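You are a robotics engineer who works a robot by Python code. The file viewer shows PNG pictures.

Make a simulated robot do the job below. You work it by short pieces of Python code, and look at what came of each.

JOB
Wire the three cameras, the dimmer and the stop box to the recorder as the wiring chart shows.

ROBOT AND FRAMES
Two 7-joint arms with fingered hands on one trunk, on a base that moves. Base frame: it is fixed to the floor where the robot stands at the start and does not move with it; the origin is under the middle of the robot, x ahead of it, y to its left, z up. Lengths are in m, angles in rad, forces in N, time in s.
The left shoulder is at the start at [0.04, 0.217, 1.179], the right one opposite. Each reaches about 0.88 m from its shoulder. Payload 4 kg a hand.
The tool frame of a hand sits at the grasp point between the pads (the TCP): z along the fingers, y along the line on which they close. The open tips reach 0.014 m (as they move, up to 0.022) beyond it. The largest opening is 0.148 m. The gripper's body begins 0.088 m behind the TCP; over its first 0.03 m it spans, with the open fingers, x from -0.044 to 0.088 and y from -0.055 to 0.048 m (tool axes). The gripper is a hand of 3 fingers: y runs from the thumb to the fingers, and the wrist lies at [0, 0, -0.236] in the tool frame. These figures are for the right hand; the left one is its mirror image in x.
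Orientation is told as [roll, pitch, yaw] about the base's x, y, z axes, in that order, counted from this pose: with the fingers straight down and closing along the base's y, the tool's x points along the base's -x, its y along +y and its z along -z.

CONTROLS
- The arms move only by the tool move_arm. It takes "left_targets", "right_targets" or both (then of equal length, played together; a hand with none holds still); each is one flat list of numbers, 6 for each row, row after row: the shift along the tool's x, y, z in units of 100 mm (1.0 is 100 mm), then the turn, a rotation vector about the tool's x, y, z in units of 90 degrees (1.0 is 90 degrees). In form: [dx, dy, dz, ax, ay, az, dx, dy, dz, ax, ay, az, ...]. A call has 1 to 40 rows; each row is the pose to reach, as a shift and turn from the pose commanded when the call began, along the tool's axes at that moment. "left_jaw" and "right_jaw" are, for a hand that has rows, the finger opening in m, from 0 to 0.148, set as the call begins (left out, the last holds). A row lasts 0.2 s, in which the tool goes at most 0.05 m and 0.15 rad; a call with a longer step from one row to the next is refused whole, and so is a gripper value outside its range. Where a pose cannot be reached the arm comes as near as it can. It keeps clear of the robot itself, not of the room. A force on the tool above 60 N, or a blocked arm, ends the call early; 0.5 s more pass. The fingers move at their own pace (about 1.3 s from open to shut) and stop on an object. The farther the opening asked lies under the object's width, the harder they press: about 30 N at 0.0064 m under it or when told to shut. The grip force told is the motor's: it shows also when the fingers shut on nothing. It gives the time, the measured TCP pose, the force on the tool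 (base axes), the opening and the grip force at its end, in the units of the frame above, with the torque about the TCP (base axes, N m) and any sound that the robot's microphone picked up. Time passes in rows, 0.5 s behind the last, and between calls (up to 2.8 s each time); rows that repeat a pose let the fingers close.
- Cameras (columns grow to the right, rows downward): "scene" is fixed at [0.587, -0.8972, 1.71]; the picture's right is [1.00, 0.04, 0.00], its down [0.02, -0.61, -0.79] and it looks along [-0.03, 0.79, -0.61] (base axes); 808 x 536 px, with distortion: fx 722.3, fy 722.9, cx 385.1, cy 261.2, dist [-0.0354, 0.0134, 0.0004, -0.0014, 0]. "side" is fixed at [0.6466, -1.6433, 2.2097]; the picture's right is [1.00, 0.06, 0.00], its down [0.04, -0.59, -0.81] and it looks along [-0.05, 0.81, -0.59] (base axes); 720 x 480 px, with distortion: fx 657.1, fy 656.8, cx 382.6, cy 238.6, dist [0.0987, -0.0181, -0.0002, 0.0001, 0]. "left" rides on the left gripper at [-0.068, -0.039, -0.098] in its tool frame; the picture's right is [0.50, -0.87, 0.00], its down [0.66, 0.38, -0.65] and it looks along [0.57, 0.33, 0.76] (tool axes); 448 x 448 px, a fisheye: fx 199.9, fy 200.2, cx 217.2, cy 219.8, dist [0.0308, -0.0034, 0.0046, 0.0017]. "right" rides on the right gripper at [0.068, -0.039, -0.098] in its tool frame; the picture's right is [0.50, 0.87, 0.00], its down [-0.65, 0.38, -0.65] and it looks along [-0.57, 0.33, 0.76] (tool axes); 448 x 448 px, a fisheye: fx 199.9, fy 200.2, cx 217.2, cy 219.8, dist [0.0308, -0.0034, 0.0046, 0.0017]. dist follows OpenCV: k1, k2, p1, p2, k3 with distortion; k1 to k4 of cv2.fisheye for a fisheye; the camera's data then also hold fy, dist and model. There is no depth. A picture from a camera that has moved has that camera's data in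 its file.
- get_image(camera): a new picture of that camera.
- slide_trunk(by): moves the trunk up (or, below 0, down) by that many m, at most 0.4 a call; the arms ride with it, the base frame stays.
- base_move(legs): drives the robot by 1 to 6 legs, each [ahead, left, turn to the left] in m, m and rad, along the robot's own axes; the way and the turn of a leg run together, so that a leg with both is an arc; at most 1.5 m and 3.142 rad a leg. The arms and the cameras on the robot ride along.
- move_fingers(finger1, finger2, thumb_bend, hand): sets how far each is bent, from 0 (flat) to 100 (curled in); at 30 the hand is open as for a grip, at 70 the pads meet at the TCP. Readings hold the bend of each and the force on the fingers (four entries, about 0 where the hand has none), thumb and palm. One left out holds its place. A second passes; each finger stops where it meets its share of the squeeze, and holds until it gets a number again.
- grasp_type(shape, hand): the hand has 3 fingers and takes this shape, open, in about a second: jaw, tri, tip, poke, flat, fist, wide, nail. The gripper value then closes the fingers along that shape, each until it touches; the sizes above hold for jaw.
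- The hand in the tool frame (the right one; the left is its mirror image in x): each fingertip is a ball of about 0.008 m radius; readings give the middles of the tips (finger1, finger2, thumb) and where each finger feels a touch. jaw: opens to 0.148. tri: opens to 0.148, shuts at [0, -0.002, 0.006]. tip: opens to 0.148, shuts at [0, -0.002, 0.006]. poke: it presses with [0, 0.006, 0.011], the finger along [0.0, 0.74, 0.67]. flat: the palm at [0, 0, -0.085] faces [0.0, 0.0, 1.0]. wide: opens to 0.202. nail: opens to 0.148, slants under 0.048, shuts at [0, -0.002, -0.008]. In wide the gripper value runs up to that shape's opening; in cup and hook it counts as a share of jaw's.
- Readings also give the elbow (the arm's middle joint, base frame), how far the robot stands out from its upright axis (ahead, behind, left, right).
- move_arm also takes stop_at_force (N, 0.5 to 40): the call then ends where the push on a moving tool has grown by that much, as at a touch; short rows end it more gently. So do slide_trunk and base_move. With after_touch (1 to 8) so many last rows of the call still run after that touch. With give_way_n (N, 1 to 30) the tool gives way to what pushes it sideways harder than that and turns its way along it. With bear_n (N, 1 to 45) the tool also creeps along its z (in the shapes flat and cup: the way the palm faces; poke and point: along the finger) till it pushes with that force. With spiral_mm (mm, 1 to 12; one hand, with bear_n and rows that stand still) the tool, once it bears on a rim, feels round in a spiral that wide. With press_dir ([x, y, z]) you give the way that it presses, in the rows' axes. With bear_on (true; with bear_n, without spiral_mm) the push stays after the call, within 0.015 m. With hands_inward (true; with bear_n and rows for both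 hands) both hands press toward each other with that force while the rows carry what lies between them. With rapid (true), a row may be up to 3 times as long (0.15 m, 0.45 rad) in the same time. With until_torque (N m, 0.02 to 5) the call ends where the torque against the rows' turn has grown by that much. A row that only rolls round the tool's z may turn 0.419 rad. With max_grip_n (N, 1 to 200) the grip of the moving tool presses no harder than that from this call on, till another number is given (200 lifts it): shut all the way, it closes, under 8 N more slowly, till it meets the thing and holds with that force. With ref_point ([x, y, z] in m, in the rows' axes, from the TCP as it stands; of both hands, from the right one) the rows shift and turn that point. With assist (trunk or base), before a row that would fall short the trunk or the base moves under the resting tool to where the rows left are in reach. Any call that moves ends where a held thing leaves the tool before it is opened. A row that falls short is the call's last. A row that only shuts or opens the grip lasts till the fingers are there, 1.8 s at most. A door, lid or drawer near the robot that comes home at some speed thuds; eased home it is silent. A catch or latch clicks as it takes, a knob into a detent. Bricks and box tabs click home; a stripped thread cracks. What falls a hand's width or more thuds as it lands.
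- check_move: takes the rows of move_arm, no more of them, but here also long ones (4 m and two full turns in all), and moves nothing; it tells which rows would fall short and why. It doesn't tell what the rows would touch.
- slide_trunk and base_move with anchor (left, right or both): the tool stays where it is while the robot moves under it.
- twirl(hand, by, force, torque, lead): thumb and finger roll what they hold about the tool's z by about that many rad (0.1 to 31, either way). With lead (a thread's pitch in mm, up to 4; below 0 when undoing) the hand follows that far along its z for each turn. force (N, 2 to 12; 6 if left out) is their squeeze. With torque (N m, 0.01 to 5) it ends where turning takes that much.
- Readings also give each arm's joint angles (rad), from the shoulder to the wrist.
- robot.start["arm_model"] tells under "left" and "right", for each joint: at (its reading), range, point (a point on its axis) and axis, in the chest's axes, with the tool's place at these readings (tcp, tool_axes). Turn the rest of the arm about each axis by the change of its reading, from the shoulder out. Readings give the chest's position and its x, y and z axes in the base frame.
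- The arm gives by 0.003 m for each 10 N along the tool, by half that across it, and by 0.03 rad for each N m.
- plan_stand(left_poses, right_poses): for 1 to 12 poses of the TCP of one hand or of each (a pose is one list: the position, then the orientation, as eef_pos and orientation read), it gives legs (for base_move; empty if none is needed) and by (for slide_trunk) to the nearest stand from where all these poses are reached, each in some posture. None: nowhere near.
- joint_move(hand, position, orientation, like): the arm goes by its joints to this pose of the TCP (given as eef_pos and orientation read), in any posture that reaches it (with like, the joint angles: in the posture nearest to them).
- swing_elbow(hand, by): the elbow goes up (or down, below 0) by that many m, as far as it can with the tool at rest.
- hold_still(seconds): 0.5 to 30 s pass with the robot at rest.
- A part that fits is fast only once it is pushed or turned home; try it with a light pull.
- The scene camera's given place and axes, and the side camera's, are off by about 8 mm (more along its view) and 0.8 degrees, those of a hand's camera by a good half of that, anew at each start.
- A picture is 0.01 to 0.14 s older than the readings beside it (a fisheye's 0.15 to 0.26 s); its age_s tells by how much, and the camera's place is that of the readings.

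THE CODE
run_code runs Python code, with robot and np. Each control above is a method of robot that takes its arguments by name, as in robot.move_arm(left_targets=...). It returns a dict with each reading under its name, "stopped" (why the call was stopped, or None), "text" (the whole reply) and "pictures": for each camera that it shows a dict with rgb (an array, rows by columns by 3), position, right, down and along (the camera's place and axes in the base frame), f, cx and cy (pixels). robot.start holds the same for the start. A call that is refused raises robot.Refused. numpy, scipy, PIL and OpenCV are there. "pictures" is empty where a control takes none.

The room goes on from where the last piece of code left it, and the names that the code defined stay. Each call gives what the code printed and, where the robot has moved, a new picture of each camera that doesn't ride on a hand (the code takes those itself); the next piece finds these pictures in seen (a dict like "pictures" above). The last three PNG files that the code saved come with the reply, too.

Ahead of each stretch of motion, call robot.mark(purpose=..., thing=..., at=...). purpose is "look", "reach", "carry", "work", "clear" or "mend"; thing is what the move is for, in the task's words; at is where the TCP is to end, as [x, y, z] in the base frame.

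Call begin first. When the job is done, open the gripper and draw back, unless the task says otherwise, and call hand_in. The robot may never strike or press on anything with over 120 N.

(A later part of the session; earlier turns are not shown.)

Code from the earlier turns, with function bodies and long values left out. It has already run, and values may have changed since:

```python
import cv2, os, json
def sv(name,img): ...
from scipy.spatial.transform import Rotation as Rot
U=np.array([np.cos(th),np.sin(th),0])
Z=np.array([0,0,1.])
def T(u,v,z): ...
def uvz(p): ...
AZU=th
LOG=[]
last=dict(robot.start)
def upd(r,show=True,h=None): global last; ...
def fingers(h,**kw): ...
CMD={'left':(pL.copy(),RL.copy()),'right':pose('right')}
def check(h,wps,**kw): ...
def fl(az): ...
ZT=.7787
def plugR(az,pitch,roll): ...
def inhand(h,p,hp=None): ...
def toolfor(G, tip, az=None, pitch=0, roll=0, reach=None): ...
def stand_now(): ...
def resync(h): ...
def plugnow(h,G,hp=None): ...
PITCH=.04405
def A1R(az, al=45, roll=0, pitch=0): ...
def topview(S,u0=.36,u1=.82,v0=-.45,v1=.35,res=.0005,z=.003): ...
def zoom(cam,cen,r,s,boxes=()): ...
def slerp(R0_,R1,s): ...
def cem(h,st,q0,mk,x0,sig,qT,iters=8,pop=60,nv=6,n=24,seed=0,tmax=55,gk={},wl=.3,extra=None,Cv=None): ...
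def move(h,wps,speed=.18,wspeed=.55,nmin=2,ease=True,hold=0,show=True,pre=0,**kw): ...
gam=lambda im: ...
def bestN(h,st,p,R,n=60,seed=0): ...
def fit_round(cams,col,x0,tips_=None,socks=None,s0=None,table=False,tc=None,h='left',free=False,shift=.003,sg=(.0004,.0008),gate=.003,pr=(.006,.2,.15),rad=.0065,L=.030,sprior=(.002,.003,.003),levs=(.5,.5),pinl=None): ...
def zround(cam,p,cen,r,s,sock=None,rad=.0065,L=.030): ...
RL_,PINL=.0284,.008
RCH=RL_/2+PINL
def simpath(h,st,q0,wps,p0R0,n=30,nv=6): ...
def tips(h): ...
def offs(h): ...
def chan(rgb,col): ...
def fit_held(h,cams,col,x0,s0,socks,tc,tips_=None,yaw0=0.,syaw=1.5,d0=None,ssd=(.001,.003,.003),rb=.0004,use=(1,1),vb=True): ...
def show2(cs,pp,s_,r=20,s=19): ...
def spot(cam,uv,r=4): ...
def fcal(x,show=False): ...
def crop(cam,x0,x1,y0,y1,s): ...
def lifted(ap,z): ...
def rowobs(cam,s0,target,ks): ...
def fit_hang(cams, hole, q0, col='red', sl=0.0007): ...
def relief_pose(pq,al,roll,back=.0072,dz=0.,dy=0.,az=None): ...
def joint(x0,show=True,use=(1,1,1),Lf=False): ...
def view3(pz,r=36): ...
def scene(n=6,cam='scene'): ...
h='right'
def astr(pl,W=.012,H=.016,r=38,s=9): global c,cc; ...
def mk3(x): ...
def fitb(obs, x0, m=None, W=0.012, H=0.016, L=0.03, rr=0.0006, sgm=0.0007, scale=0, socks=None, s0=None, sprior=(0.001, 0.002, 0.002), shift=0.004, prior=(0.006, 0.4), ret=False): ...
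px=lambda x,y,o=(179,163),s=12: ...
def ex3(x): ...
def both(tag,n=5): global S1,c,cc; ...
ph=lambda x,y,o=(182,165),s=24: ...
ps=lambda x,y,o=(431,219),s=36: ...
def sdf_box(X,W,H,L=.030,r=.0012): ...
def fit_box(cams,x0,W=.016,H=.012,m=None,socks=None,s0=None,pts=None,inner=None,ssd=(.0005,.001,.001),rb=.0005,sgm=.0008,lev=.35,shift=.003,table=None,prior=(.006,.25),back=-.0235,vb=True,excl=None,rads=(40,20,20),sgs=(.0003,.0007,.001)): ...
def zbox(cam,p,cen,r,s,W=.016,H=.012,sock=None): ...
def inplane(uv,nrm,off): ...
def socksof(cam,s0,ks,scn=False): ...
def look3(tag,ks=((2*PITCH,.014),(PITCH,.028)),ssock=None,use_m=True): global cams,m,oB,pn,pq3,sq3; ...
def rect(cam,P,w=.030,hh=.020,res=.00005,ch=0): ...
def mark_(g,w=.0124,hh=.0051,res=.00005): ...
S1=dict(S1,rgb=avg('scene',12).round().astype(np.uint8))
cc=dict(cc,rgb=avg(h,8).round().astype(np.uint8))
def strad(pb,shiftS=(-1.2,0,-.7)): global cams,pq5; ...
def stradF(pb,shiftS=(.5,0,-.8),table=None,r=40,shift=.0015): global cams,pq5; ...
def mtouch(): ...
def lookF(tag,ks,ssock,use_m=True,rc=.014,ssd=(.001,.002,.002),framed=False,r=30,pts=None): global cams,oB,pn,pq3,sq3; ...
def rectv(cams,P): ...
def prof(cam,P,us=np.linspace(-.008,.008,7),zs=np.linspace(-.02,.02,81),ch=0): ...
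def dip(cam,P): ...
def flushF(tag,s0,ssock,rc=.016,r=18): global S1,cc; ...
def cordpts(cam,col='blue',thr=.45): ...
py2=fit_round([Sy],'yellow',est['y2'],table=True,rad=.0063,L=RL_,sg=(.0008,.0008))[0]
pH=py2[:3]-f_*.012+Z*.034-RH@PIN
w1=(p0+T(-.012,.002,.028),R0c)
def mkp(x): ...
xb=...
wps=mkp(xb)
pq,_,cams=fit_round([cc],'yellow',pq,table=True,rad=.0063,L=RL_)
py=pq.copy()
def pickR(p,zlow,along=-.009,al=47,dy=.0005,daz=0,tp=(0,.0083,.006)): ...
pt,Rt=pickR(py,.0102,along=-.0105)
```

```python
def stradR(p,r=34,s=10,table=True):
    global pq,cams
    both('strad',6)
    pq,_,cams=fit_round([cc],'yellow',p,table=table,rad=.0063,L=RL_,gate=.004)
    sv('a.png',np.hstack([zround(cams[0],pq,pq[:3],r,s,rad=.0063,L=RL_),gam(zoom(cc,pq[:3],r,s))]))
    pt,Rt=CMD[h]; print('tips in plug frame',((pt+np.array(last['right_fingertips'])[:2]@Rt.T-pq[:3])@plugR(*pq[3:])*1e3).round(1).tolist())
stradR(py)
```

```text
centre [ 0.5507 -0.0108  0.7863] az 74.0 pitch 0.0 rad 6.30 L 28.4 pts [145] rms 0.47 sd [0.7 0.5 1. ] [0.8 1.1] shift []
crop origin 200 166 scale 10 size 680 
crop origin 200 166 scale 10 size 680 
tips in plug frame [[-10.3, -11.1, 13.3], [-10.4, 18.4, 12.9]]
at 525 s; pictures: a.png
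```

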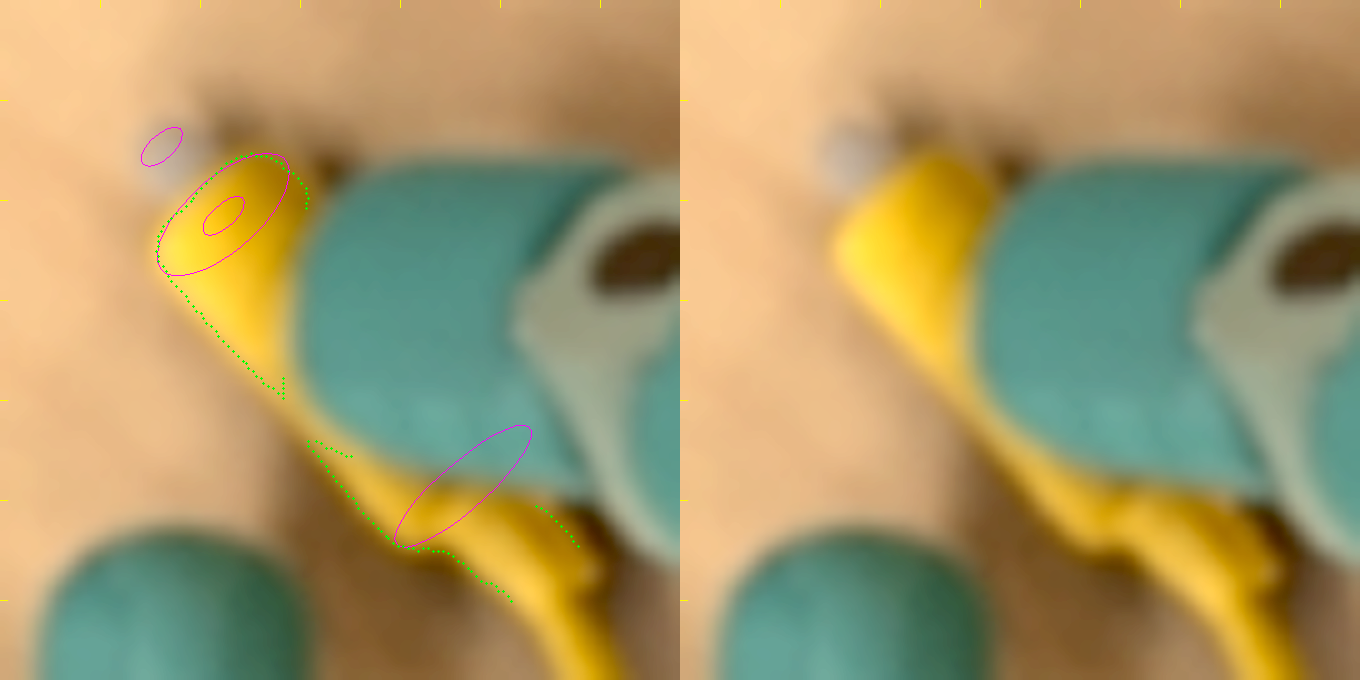

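```python
py=np.r_[T(.5503,-.0106,.7857),AZU+np.radians(74),0,0]
pt,Rt=pickR(py,.0103,along=-.0100,tp=(0,.009,.006))
r=move(h,[(pt+Z*.007,Rt),(pt,Rt)],speed=.02,hold=4); print(uvz(last['right_mean force']).round(1)); tips(h)
```

```text
t 526.3 right uvz [ 0.5471 -0.0221  0.8016] F [-1.2  0.2 -1.1] w 0.1047 gf 0.1 q [ 1.19  1.18 -1.77  1.65 -0.96  0.69 -1.61]
  rows 7 err mm [-0.5 -3.7  1.9] rot [-0.001 -0.002  0.001]
[ 0.1 -0.   0.3]
bend [65.0, 65.0, 15.0] rho [0.0169 0.0176 0.1091] z [ 0.006   0.0061 -0.0103] ff [0.0, 0.0, 0.0, 0.1, 0.1, 0.1] sep 29.5 touch None
at 526 s; pictures: scene, side
```

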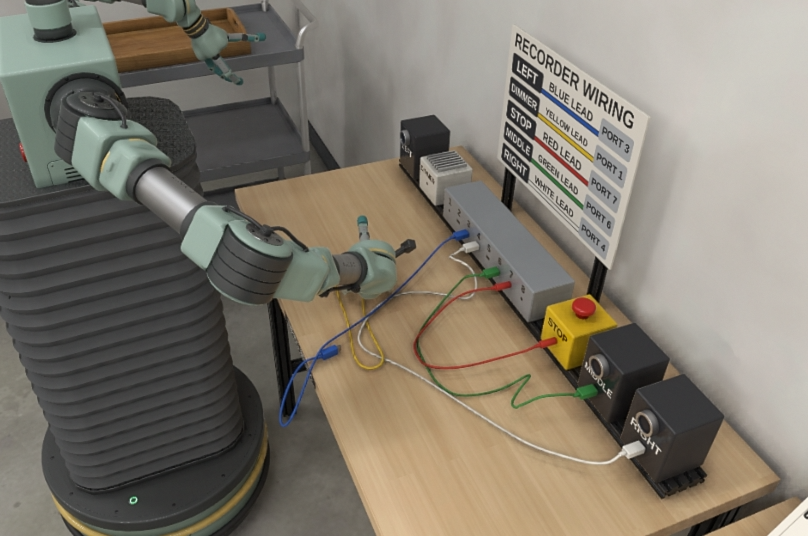

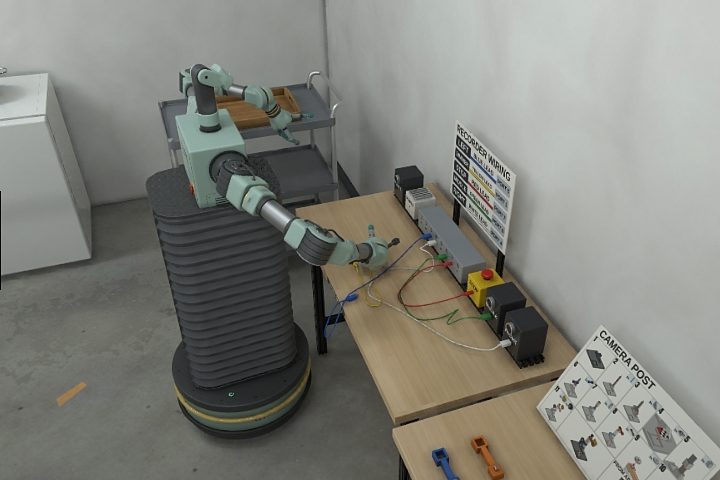

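```python
stradR(py)
```

```text
centre [ 0.5507 -0.0113  0.7878] az 74.9 pitch -0.2 rad 6.30 L 28.4 pts [155] rms 0.40 sd [0.7 0.5 1. ] [0.8 1. ] shift []
crop origin 189 171 scale 10 size 680 
crop origin 189 171 scale 10 size 680 
tips in plug frame [[-9.4, -13.3, 1.4], [-9.2, 16.2, 0.9]]
at 526 s; pictures: a.png
```

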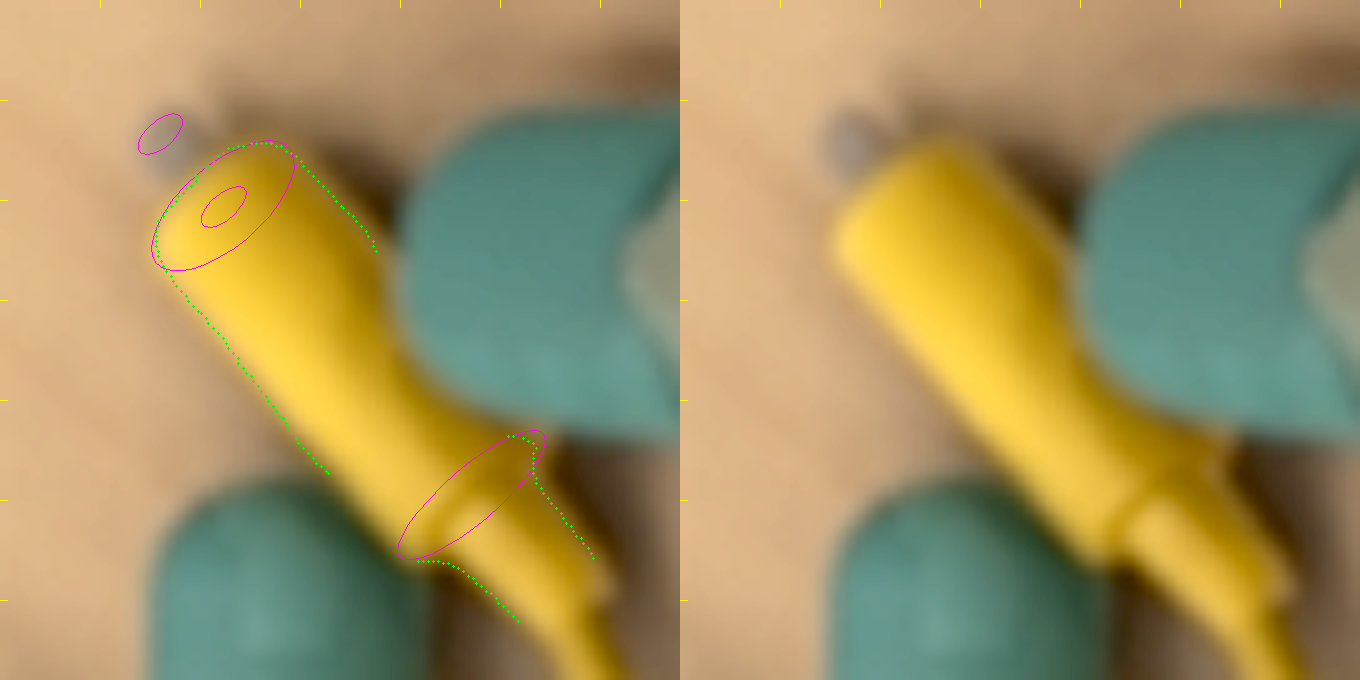

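```python
fingers(h,finger1=69,finger2=69); offs(h)
```

```text
bend [66.0, 67.0, 15.0] rho [0.0128 0.0118 0.1091] z [ 0.0082  0.0079 -0.0103] ff [4.1, 3.9, 0.0, 0.1, 0.0, 0.0] sep 22.2 touch [[0.0069, 0.0068, 0.0105], [-0.005, 0.0074, 0.0096], None]
tips [[11.6, 5.3, 8.2], [-10.6, 5.1, 7.9]] touch-centre [0.5 1.9 2. ] below axis 2.7 F [ 0.3 -1.6  1.2]
at 528 s; pictures: scene, side
```

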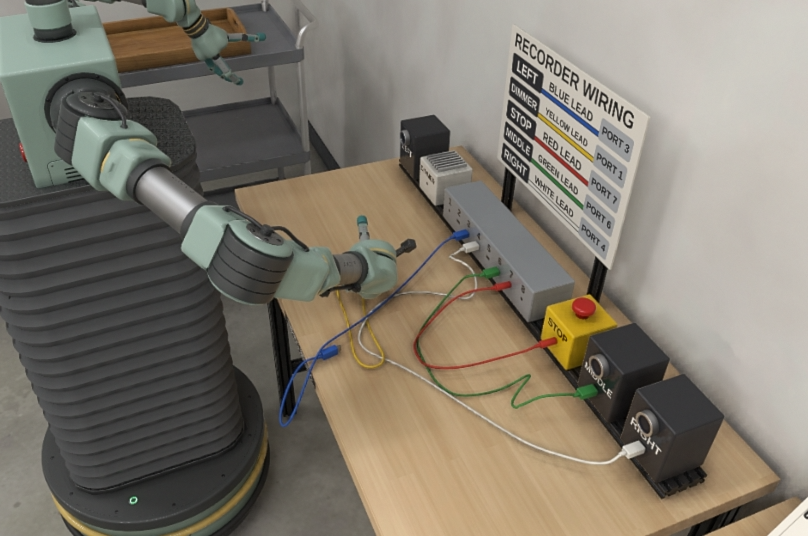

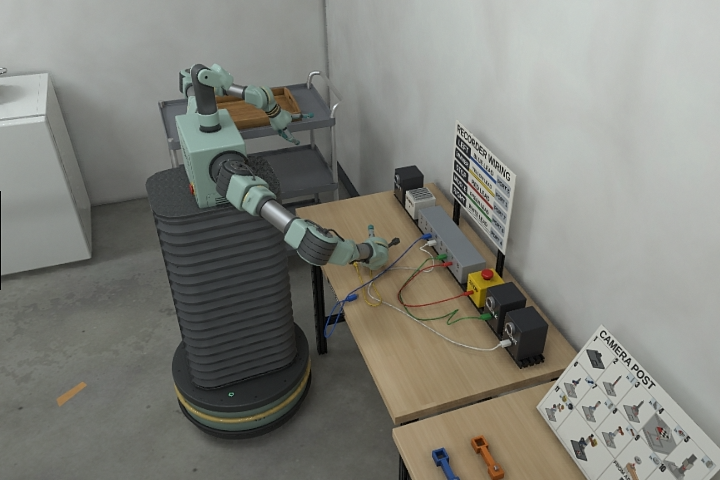

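```python
stradR(py,table=False)
```

```text
centre [ 0.553  -0.01    0.7895] az 75.8 pitch -1.7 rad 6.30 L 28.4 pts [129] rms 0.25 sd [0.9 0.7 1.3] [1.  1.5] shift []
crop origin 187 167 scale 10 size 680 
crop origin 187 167 scale 10 size 680 
tips in plug frame [[-7.5, -8.4, 0.5], [-6.9, 13.8, 0.9]]
at 528 s; pictures: a.png
```

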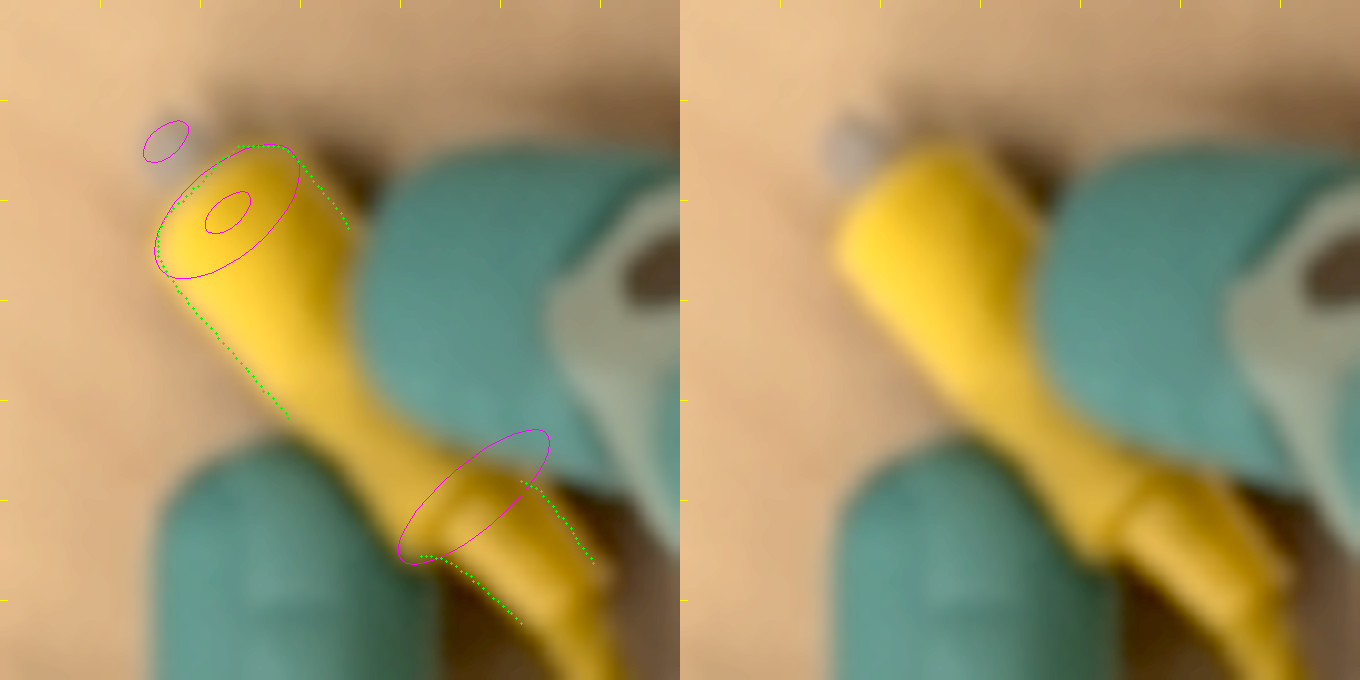

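```python
r=upd(robot.hold_still(seconds=.5),show=False); tips(h); offs(h)
st=stand_now(); q0=np.array(last['right_joint angles']); p0,R0c=CMD[h]
pyh=fit_held(h,[cc],'yellow',py,py[:3],None,last['right_touch'][:2],syaw=8)[0]
G=inhand(h,pyh); Rg=G[1]; print('alpha %.0f'%np.degrees(np.arctan2(Rg[2,0],-Rg[1,0])),'yaw %.0f'%np.degrees(np.arcsin(-Rg[0,0])))
sock1=T(.7803,-.0030+2*PITCH,.8328); sock=sock1
pE,RE=toolfor(G,sock-.016*U+.002*Z,roll=np.radians(-25),reach=RCH)
w1=(p0+T(.003,.004,.022),R0c)
def mkq(x):
    o=[w1]
    for s,xx in((.35,x[:6]),(.7,x[6:12])):
        o.append((w1[0]+(pE-w1[0])*s+T(*xx[:3])+Z*.005,Rot.from_rotvec(xx[3:]).as_matrix()@slerp(R0c,RE,s)))
    return o+[(pE,RE)]
def exq(x):
    P=np.array([uvz(p) for p,R in mkq(x)[1:3]]); return 600*np.sum(np.clip(P[:,2]-.855,0,None)**2+np.clip(.825-P[:,2],0,None)**2+np.clip(P[:,1]-.09,0,None)**2+np.clip(-.01-P[:,1],0,None)**2+np.clip(P[:,0]-.70,0,None)**2)
print(bestN(h,st,pE,RE)); qT=np.array([1.0,.7,-1.4,1.7,.5,-1.4,-1.6])
xb,mu,Cv=cem(h,st,q0,mkq,np.zeros(12),[.015,.015,.008,.12,.12,.12]*2,qT,iters=12,pop=60,nv=10,tmax=60,gk=dict(umax=.765,ztop=.89,zmin=.80,headskip=3,tailskip=3),wl=.6,extra=exq)
print(xb.round(3),[uvz(p).round(3) for p,R in mkq(xb)]); simpath(h,st,q0,mkq(xb),CMD[h],nv=14)
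```

```text
bend [68.0, 65.0, 15.0] rho [0.0122 0.0163 0.1091] z [ 0.007   0.008  -0.0103] ff [5.4, 4.8, 0.0, 0.0, 0.0, 0.0] sep 24.8 touch [[0.004, 0.0075, 0.0076], [-0.0071, 0.0085, 0.0093], None]
tips [[10.6, 6.0, 7.0], [-14.1, 8.2, 8.0]] touch-centre [0.2 0.9 0.9] below axis 1.3 F [0.8 0.2 1.3]
centre [ 0.5506 -0.0062  0.784 ] az 73.8 pitch 0.2 edge bias [0.28 0.  ] pts [104] rms 0.39 shift [] last res [-2.3  2.8  0. ]
tip-sock [ 6.5 25.8 -1.6] sd [1.8 3.6 4.3] sock [ 0.5503 -0.0106  0.7857]
alpha 47 yaw -0
{1: (0.53, [0.61, 0.12, -0.55, 1.58, 2.28, 1.8, -0.25]), -1: (0.84, [1.19, 0.44, -1.59, 1.58, 0.88, -1.79, -1.44])}
11 best 2.32 flip 1.00 step 0.11 L 3.1 popflip 1.00
[ 0.031 -0.023  0.003  0.363 -0.217 -0.032 -0.017  0.016 -0.002  0.126 -0.15  -0.129] [array([ 0.551, -0.014,  0.822]), array([ 0.644, -0.001,  0.84 ]), array([0.659, 0.075, 0.844]), array([0.73 , 0.091, 0.849])]
  end [ 1.09  0.45 -1.43  1.62  0.84 -1.87 -1.52] sign [-1 -1 -1 -1 -1 -1 -1 -1 -1 -1 -1 -1 -1 -1] step 0.09 min|q6| [0.01 0.01 0.01 0.02 0.01 0.01 0.01 0.02 0.01 0.01 0.01 0.02 0.02 0.02] margin [0.47 0.47 0.47 0.47 0.47 0.47 0.47 0.47 0.47 0.47 0.47 0.47 0.47 0.47] err 0.0000 T 3.1
at 528 s; pictures: scene, side
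```

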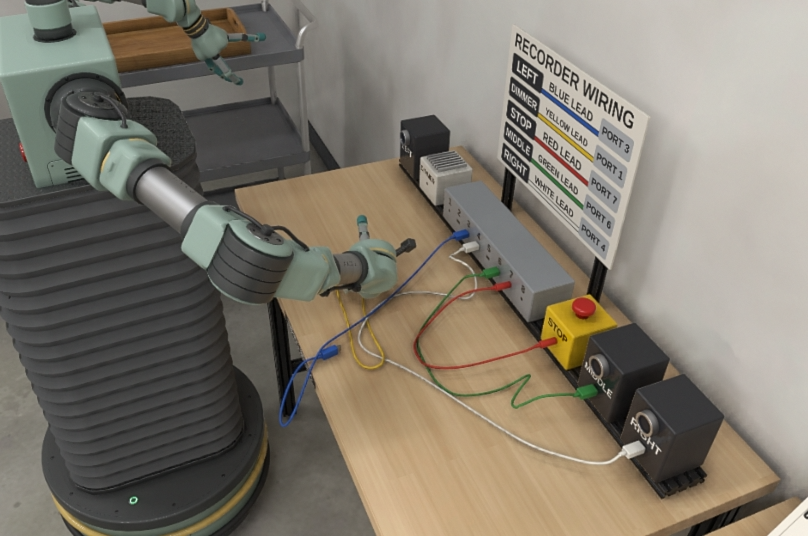

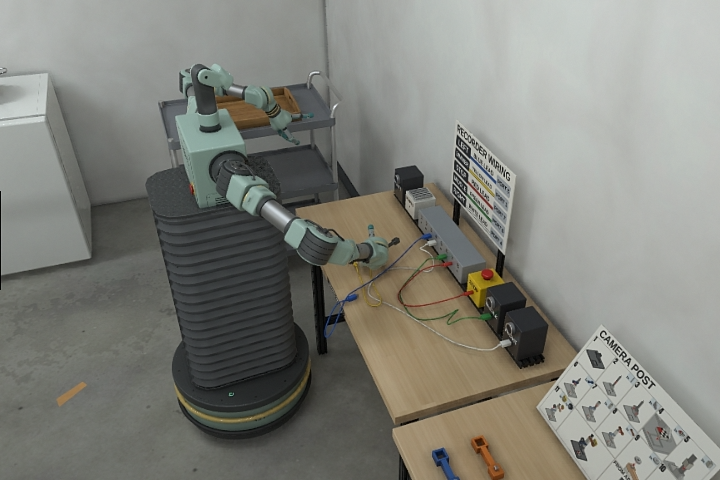

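```python
wps=mkq(xb); print(check(h,wps,speed=.1)[:40])
robot.mark(purpose='carry',thing='yellow lead plug to port 1',at=[float(a) for a in pE])
r=move(h,wps,speed=.1,wspeed=.45,hold=3); tips(h); offs(h)
```

```text
every row is in reach
right fingertips a
t 529.3 right uvz [ 0.5495 -0.0193  0.8173] F [-0.7 -0.1 -0.6] w 0.1007 gf 0.0 q [ 1.23  1.19 -1.77  1.68 -1.01  0.72 -1.57]
STOPPED: stopped in row 4 (right hand): the held thing left the tool; the commanded pose is now the measured one
  rows 23 err mm [-180.1 -110.6  -31.9] rot [0.231 0.405 1.273]
bend [69.0, 70.0, 17.0] rho [0.0092 0.0105 0.1091] z [ 0.0062  0.0052 -0.0103] ff [0.1, 0.1, 0.0, 0.0, 0.0, 0.0] sep 16.7 touch None
touch [None, None]
at 529 s; pictures: scene, side
```

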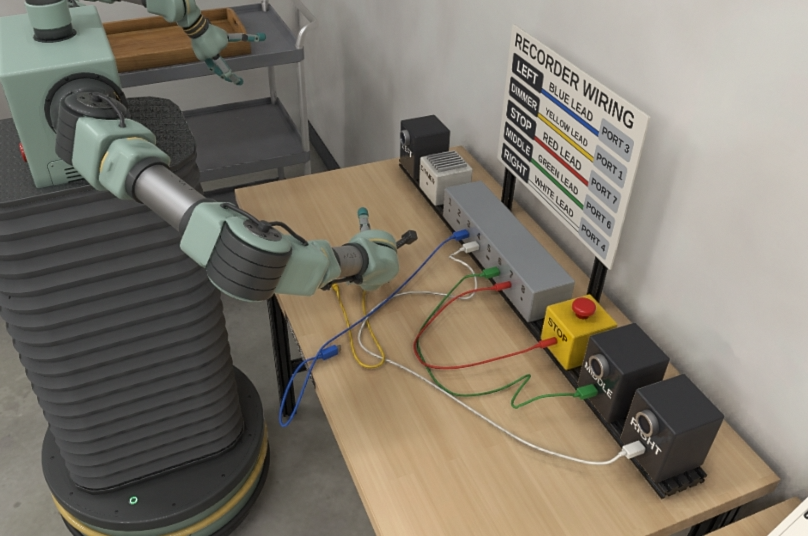

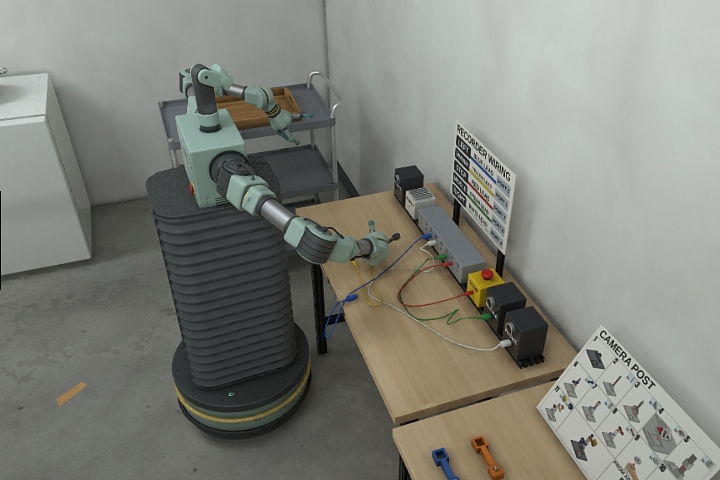

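```python
both('p1 pre',8); pn=plugnow(h,G); cen=sock-.018*U
sv('a.png',np.hstack([zround(cc,pn,cen,36,9,sock=sock,rad=.0063,L=RL_),zround(S1,pn,cen,18,18,sock=sock,rad=.0063,L=RL_)]))
sv('b.png',topview(S1,.30,.84,-.40,.24,res=.0006))
```

```text
crop origin 166 -92 scale 9 size 648 
code113:4: RuntimeWarning: invalid value encountered in divide
  a,b=np.percentile(im,[lo,hi]); return np.clip((im-a)/(b-a)*255,0,255).astype(np.uint8)
code113:4: RuntimeWarning: invalid value encountered in cast
  a,b=np.percentile(im,[lo,hi]); return np.clip((im-a)/(b-a)*255,0,255).astype(np.uint8)
crop origin 423 193 scale 18 size 648
at 529 s; pictures: a.png, b.png
```

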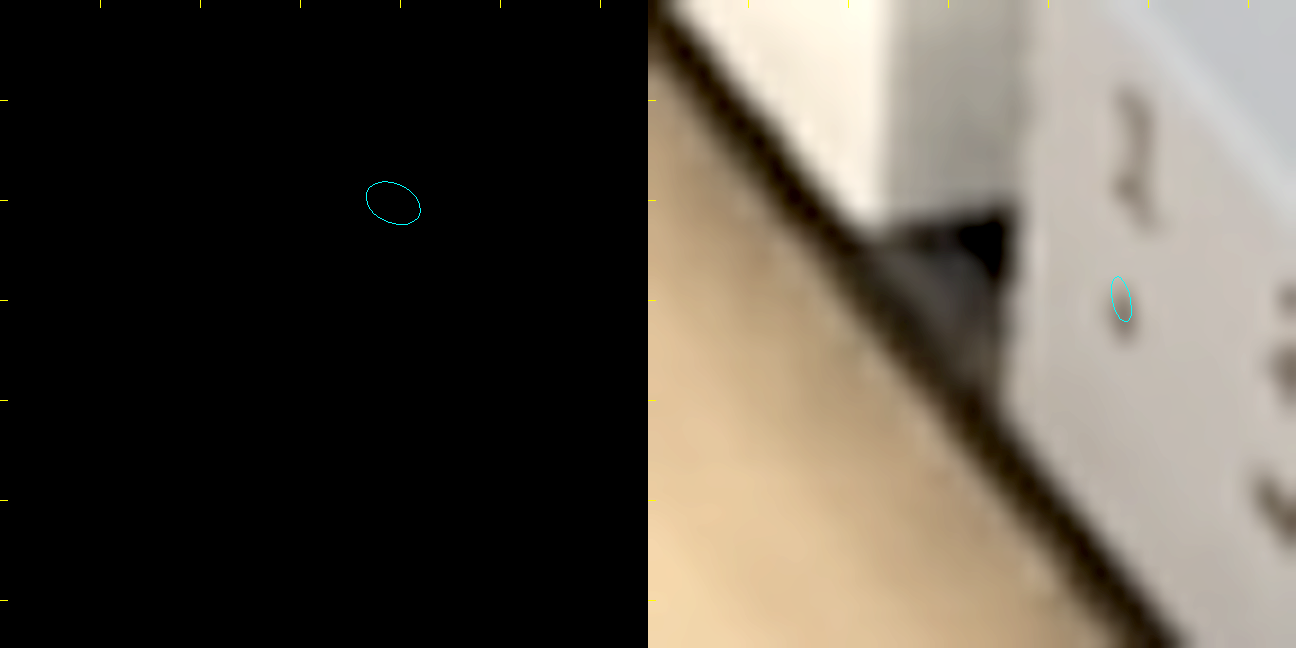

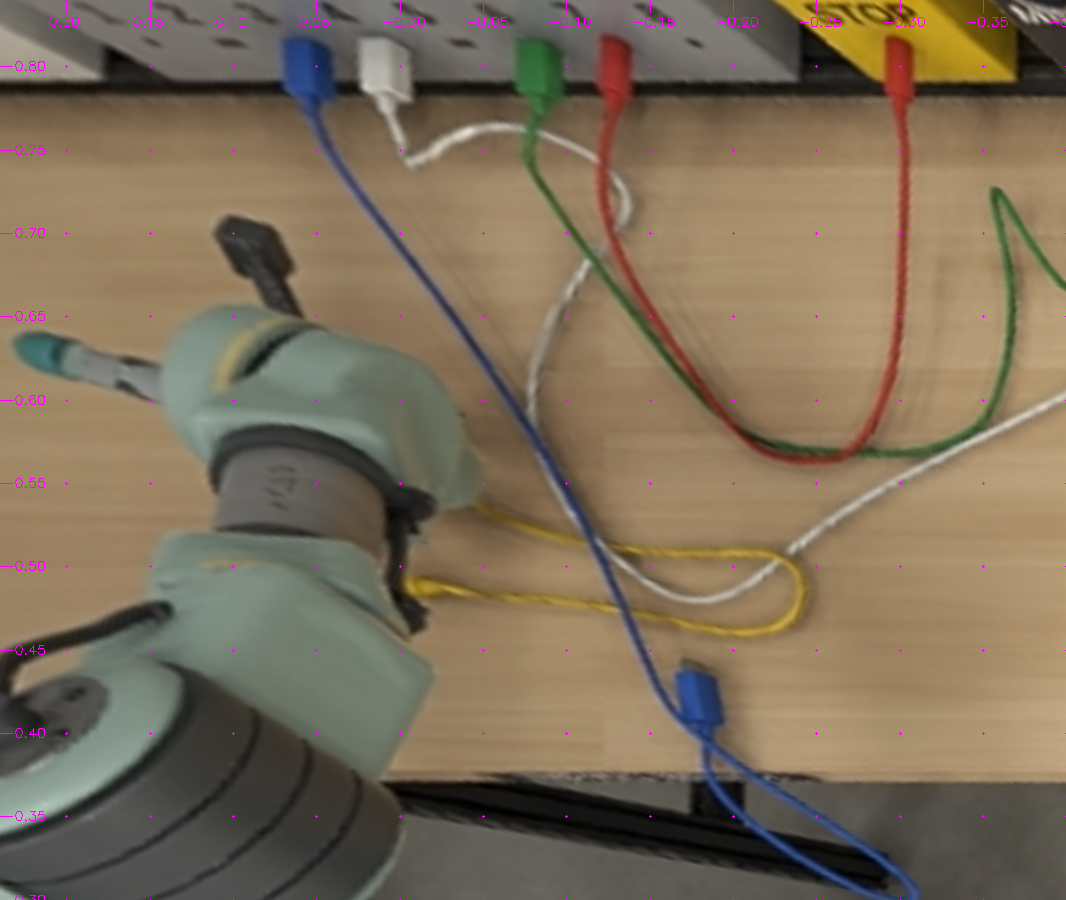

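```python
resync(h); stradR(py,r=40,s=8)
```

```text
centre [ 0.5507 -0.0121  0.7855] az 74.6 pitch 0.0 rad 6.30 L 28.4 pts [17] rms 0.31 sd [2.9 0.9 1. ] [9.2 1.1] shift []
crop origin 197 164 scale 8 size 640 
crop origin 197 164 scale 8 size 640 
tips in plug frame [[-6.5, -8.8, 23.7], [-7.7, 7.9, 23.9]]
at 529 s; pictures: a.png
```

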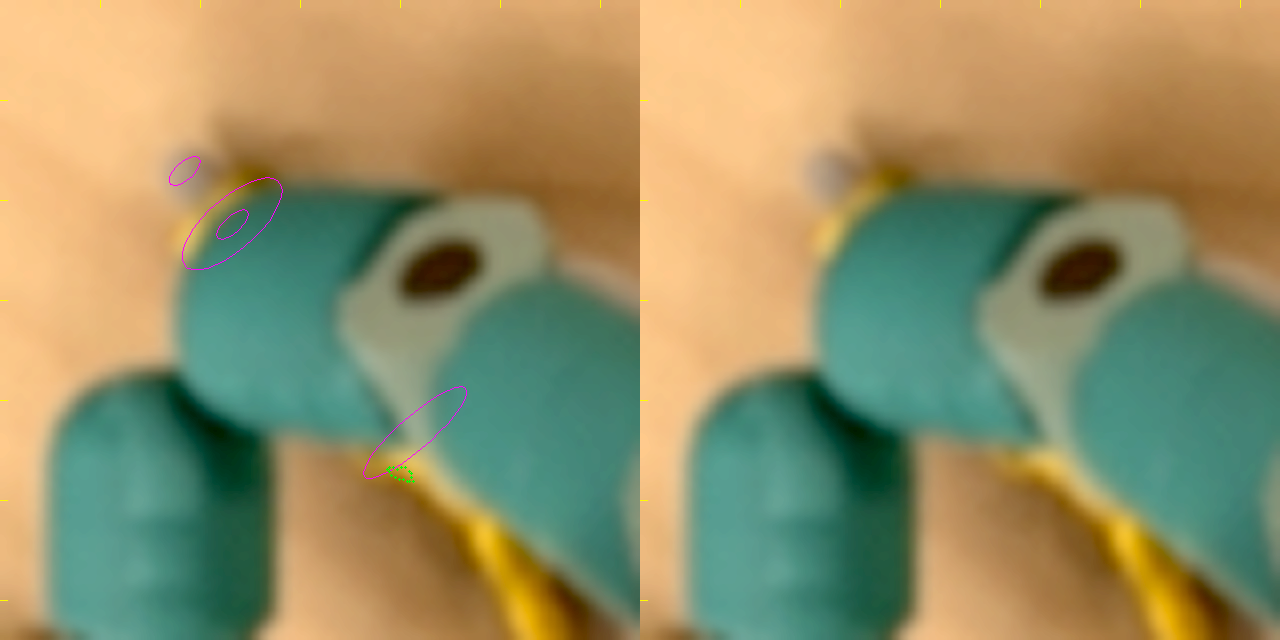

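```python
robot.mark(purpose='mend',thing='yellow lead plug, new grip',at=[float(a) for a in pt])
fingers(h,finger1=66,finger2=66); print(last['right_fingertips'])
```

```text
bend [67.0, 66.0, 16.0] rho [0.0156 0.0151 0.1091] z [ 0.0064  0.0064 -0.0103] ff [0.0, 0.0, 0.1, 0.0, 0.1, 0.0] sep 26.7 touch None
[[0.0136, 0.0077, 0.0064], [-0.0131, 0.0075, 0.0064], [0.0001, -0.1091, -0.0103]]
at 530 s; pictures: scene, side
```

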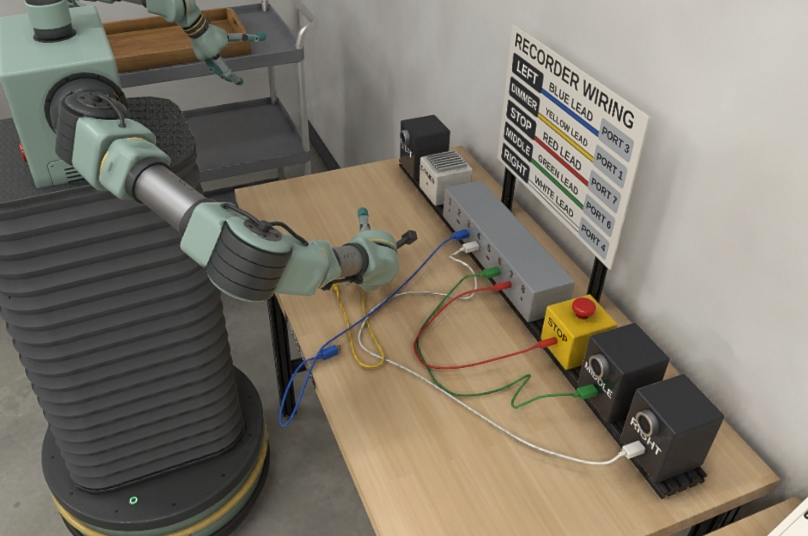

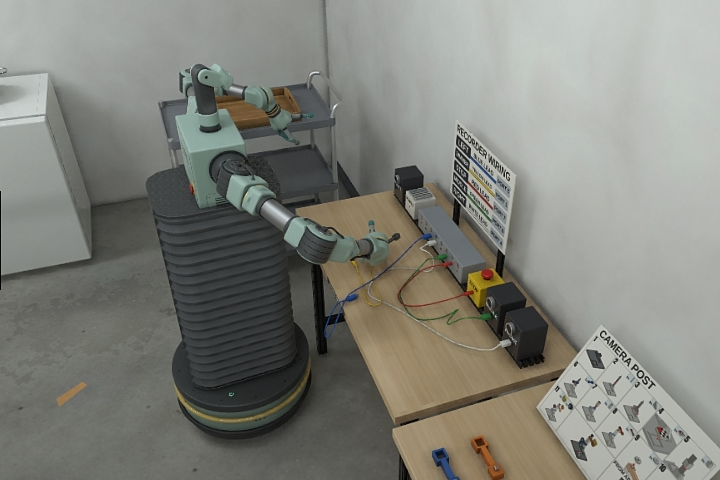

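```python
stradR(np.r_[T(.5502,-.0115,.7855),AZU+np.radians(74),0,0],r=40,s=8)
```

```text
centre [ 0.5515 -0.0115  0.7865] az 74.4 pitch -0.1 rad 6.30 L 28.4 pts [88] rms 0.38 sd [0.9 0.6 1.3] [0.9 1. ] shift []
crop origin 196 163 scale 8 size 640 
crop origin 196 163 scale 8 size 640 
tips in plug frame [[-9.1, -14.0, 20.4], [-9.0, 12.7, 20.5]]
at 530 s; pictures: a.png
```

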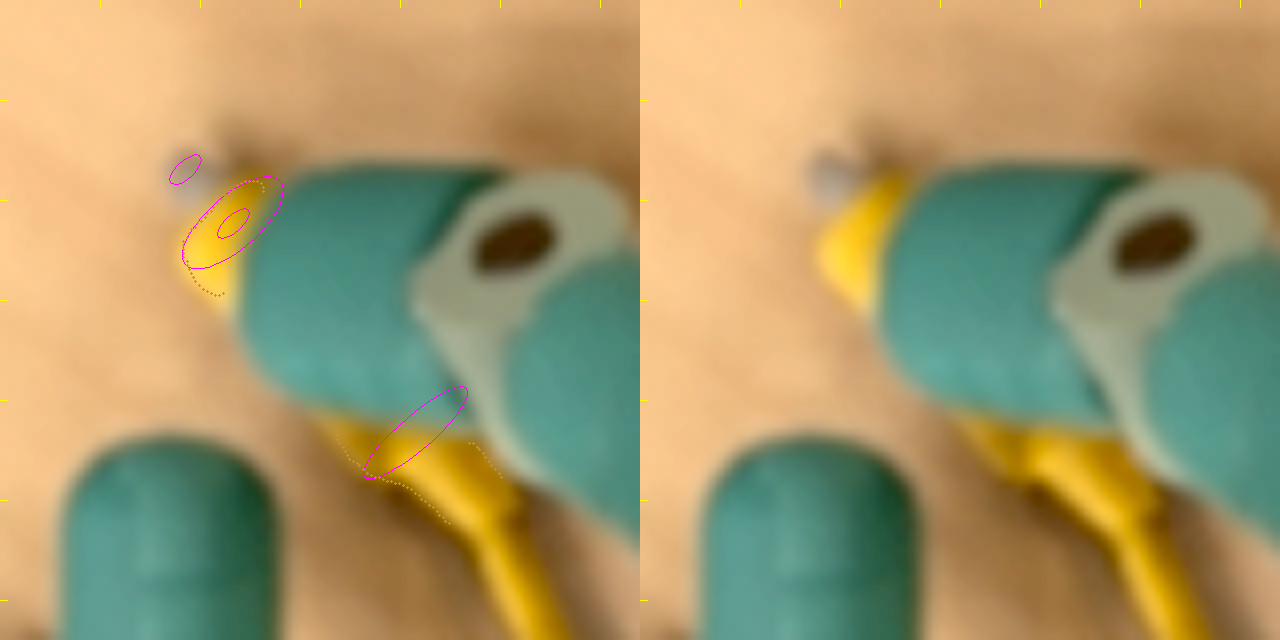

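```python
py=np.r_[T(.5508,-.0111,.7850),AZU+np.radians(74.3),0,0]
pt,Rt=pickR(py,.0088,along=-.0100,al=46,tp=(0,.0078,.0062))
r=move(h,[(pt+Z*.010,Rt),(pt,Rt)],speed=.02,hold=4); print(uvz(last['right_mean force']).round(1),uvz(last['right_torque']).round(3)); tips(h)
```

```text
t 532.6 right uvz [ 0.55   -0.0183  0.7983] F [0.4 0.2 2.4] w 0.1043 gf 1.9 q [ 1.2   1.17 -1.77  1.65 -1.    0.7  -1.58]
  rows 9 err mm [2.2 1.4 0.9] rot [-0.001 -0.     0.002]
[-0.5 -0.2  2.7] [ 0.001 -0.022 -0.05 ]
bend [66.0, 66.0, 16.0] rho [0.0152 0.0165 0.1091] z [ 0.0058  0.0049 -0.0103] ff [2.1, 1.5, 0.0, 0.0, 0.0, 0.0] sep 26.6 touch [[0.0086, 0.0111, 0.0129], [-0.012, 0.0133, 0.0106], None]
at 533 s; pictures: scene, side
```

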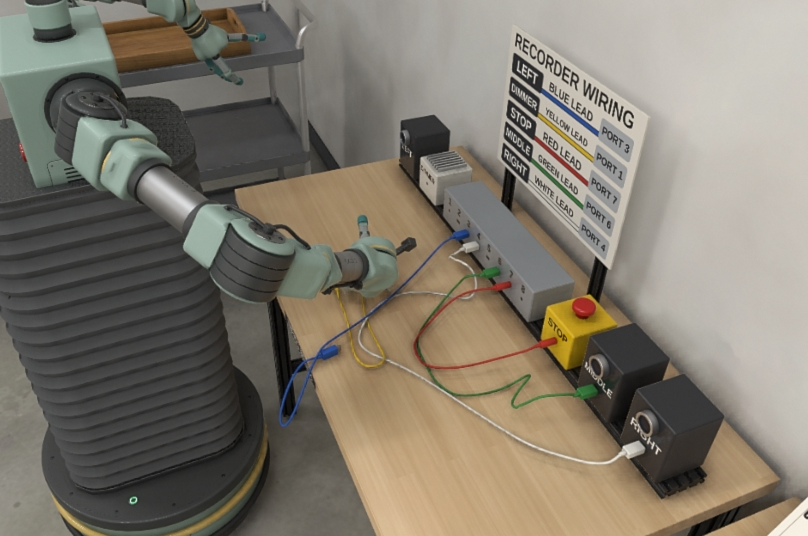

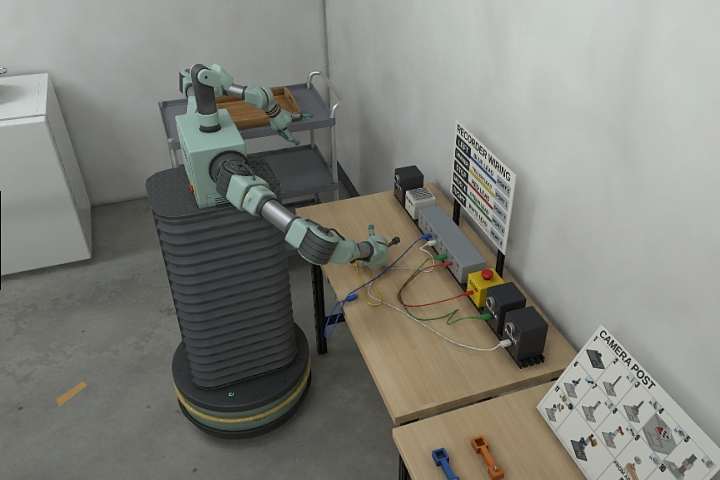

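```python
stradR(py)
```

```text
centre [ 0.5501 -0.0132  0.7866] az 75.6 pitch -0.0 rad 6.30 L 28.4 pts [149] rms 0.34 sd [0.7 0.5 0.9] [0.8 1. ] shift []
crop origin 188 173 scale 10 size 680 
crop origin 188 173 scale 10 size 680 
tips in plug frame [[-8.8, -12.0, 0.7], [-9.0, 14.6, 1.2]]
at 533 s; pictures: a.png
```

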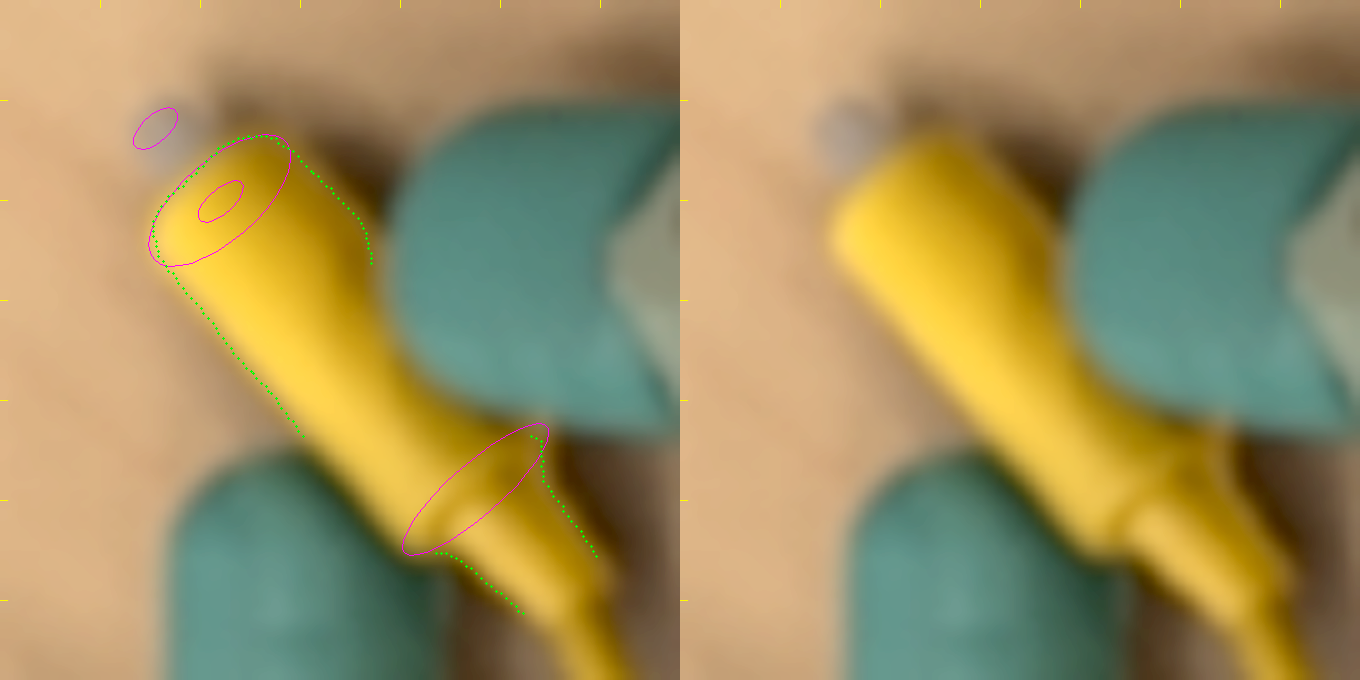

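```python
p0,R0c=CMD[h]
r=move(h,[(p0+Z*.0012,R0c)],speed=.006,hold=3); print(uvz(last['right_mean force']).round(1)); tips(h)
if last['right_touch'] is None or LOG[-1].get('right_touch') is None:
    fingers(h,finger1=69,finger2=69); offs(h)
```

```text
t 533.8 right uvz [ 0.5495 -0.0186  0.7985] F [0.2 0.1 2.4] w 0.104 gf 1.3 q [ 1.2   1.17 -1.77  1.65 -1.01  0.7  -1.58]
STOPPED: stopped in row 4 (right hand): the held thing left the tool; the commanded pose is now the measured one
  rows 5 err mm [ 1.6  1.1 -0.1] rot [-0.001  0.002  0.002]
[-0.7 -0.7  0.8]
bend [66.0, 65.0, 16.0] rho [0.0143 0.018  0.1091] z [ 0.0061  0.0053 -0.0103] ff [1.1, 2.1, 0.1, 0.0, 0.0, 0.1] sep 27.0 touch [[0.0072, 0.0095, 0.0114], [-0.0121, 0.0138, 0.0121], None]
at 534 s; pictures: scene, side
```

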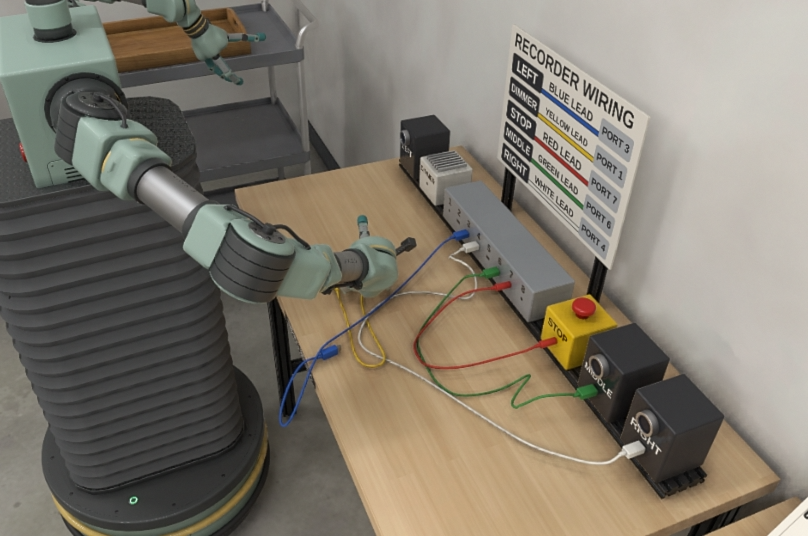

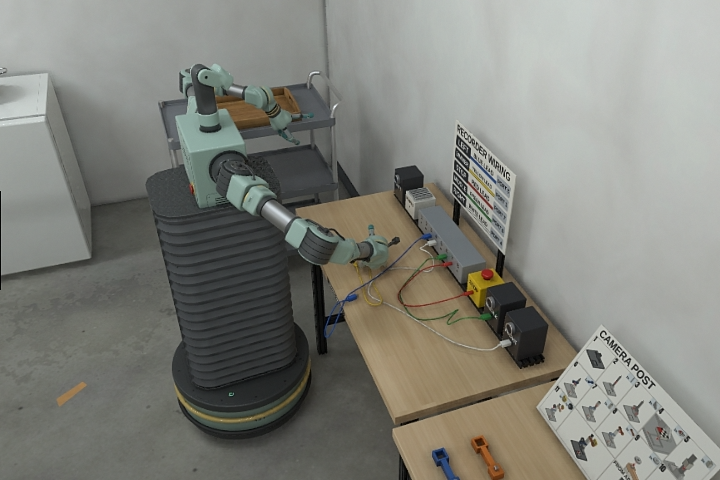

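```python
resync(h); p0,R0c=CMD[h]
r=move(h,[(p0+Z*.0013,R0c)],speed=.05,nmin=1); tips(h)
r=upd(robot.hold_still(seconds=.5),show=False); print(uvz(last['right_mean force']).round(1)); tips(h)
```

```text
t 537.1 right uvz [ 0.5489 -0.019   0.799 ] F [-0.3 -1.3  1. ] w 0.103 gf 0.1 q [ 1.2   1.17 -1.77  1.65 -1.01  0.7  -1.58]
STOPPED: stopped in row 1 (right hand): the held thing left the tool; the commanded pose is now the measured one
  rows 1 err mm [ 0.6  0.  -0.3] rot [0.    0.001 0.   ]
bend [65.0, 67.0, 16.0] rho [0.0173 0.0138 0.1091] z [ 0.0072  0.0058 -0.0103] ff [0.8, 0.3, 0.0, 0.1, 0.0, 0.0] sep 27.8 touch [[0.0092, 0.0083, 0.0078], [-0.0035, 0.0085, 0.0079], None]
[ 0.  -0.   0.8]
bend [68.0, 64.0, 16.0] rho [0.0132 0.0188 0.1091] z [ 0.0045  0.0062 -0.0103] ff [0.6, 0.9, 0.0, 0.0, 0.1, 0.0] sep 25.3 touch [[0.0034, 0.0103, 0.0069], [-0.0099, 0.0101, 0.0052], None]
at 538 s; pictures: scene, side
```

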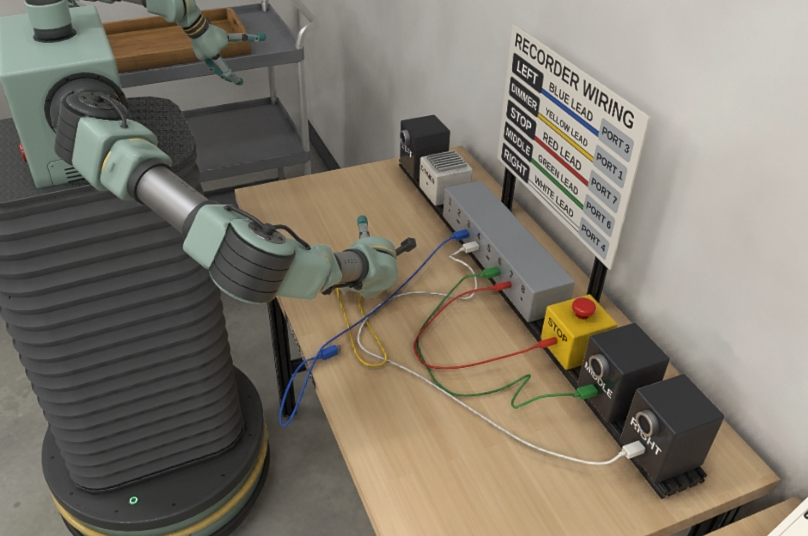

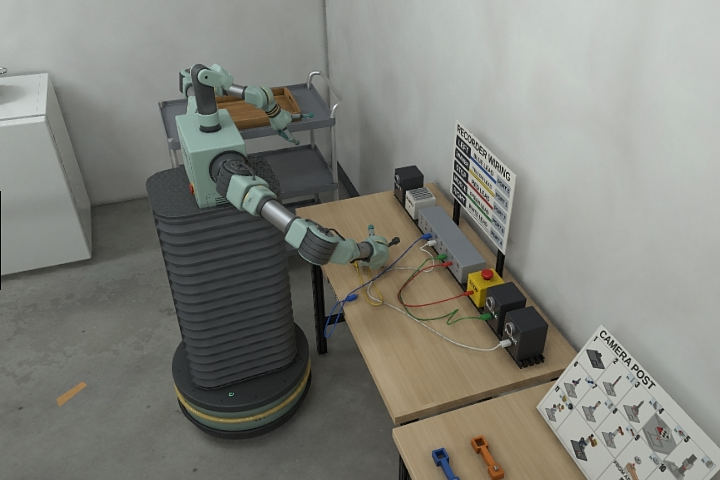

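```python
fingers(h,finger1=69,finger2=69); offs(h)
r=upd(robot.hold_still(seconds=.5),show=False); print(uvz(last['right_mean force']).round(1)); tips(h); offs(h)
```

```text
bend [66.0, 68.0, 16.0] rho [0.0141 0.011  0.1091] z [ 0.0079  0.0078 -0.0103] ff [5.3, 6.3, 0.1, 0.0, 0.0, 0.1] sep 23.3 touch [[0.0072, 0.0056, 0.009], [-0.0052, 0.0059, 0.0091], None]
tips [[13.1, 5.3, 7.9], [-10.2, 4.1, 7.8]] touch-centre [-0.4  1.   1.2] below axis 1.6 F [-0.1 -0.5  2.2]
[-0.4  0.4  2.9]
bend [67.0, 67.0, 16.0] rho [0.0129 0.0116 0.1091] z [ 0.0084  0.0087 -0.0103] ff [5.2, 6.2, 0.1, 0.1, 0.0, 0.1] sep 22.5 touch [[0.0055, 0.006, 0.0095], [-0.006, 0.0055, 0.0084], None]
tips [[11.9, 5.1, 8.4], [-10.6, 4.6, 8.7]] touch-centre [-0.9  0.9  0.4] below axis 0.9 F [-0.   0.2  3.1]
at 543 s; pictures: scene, side
```

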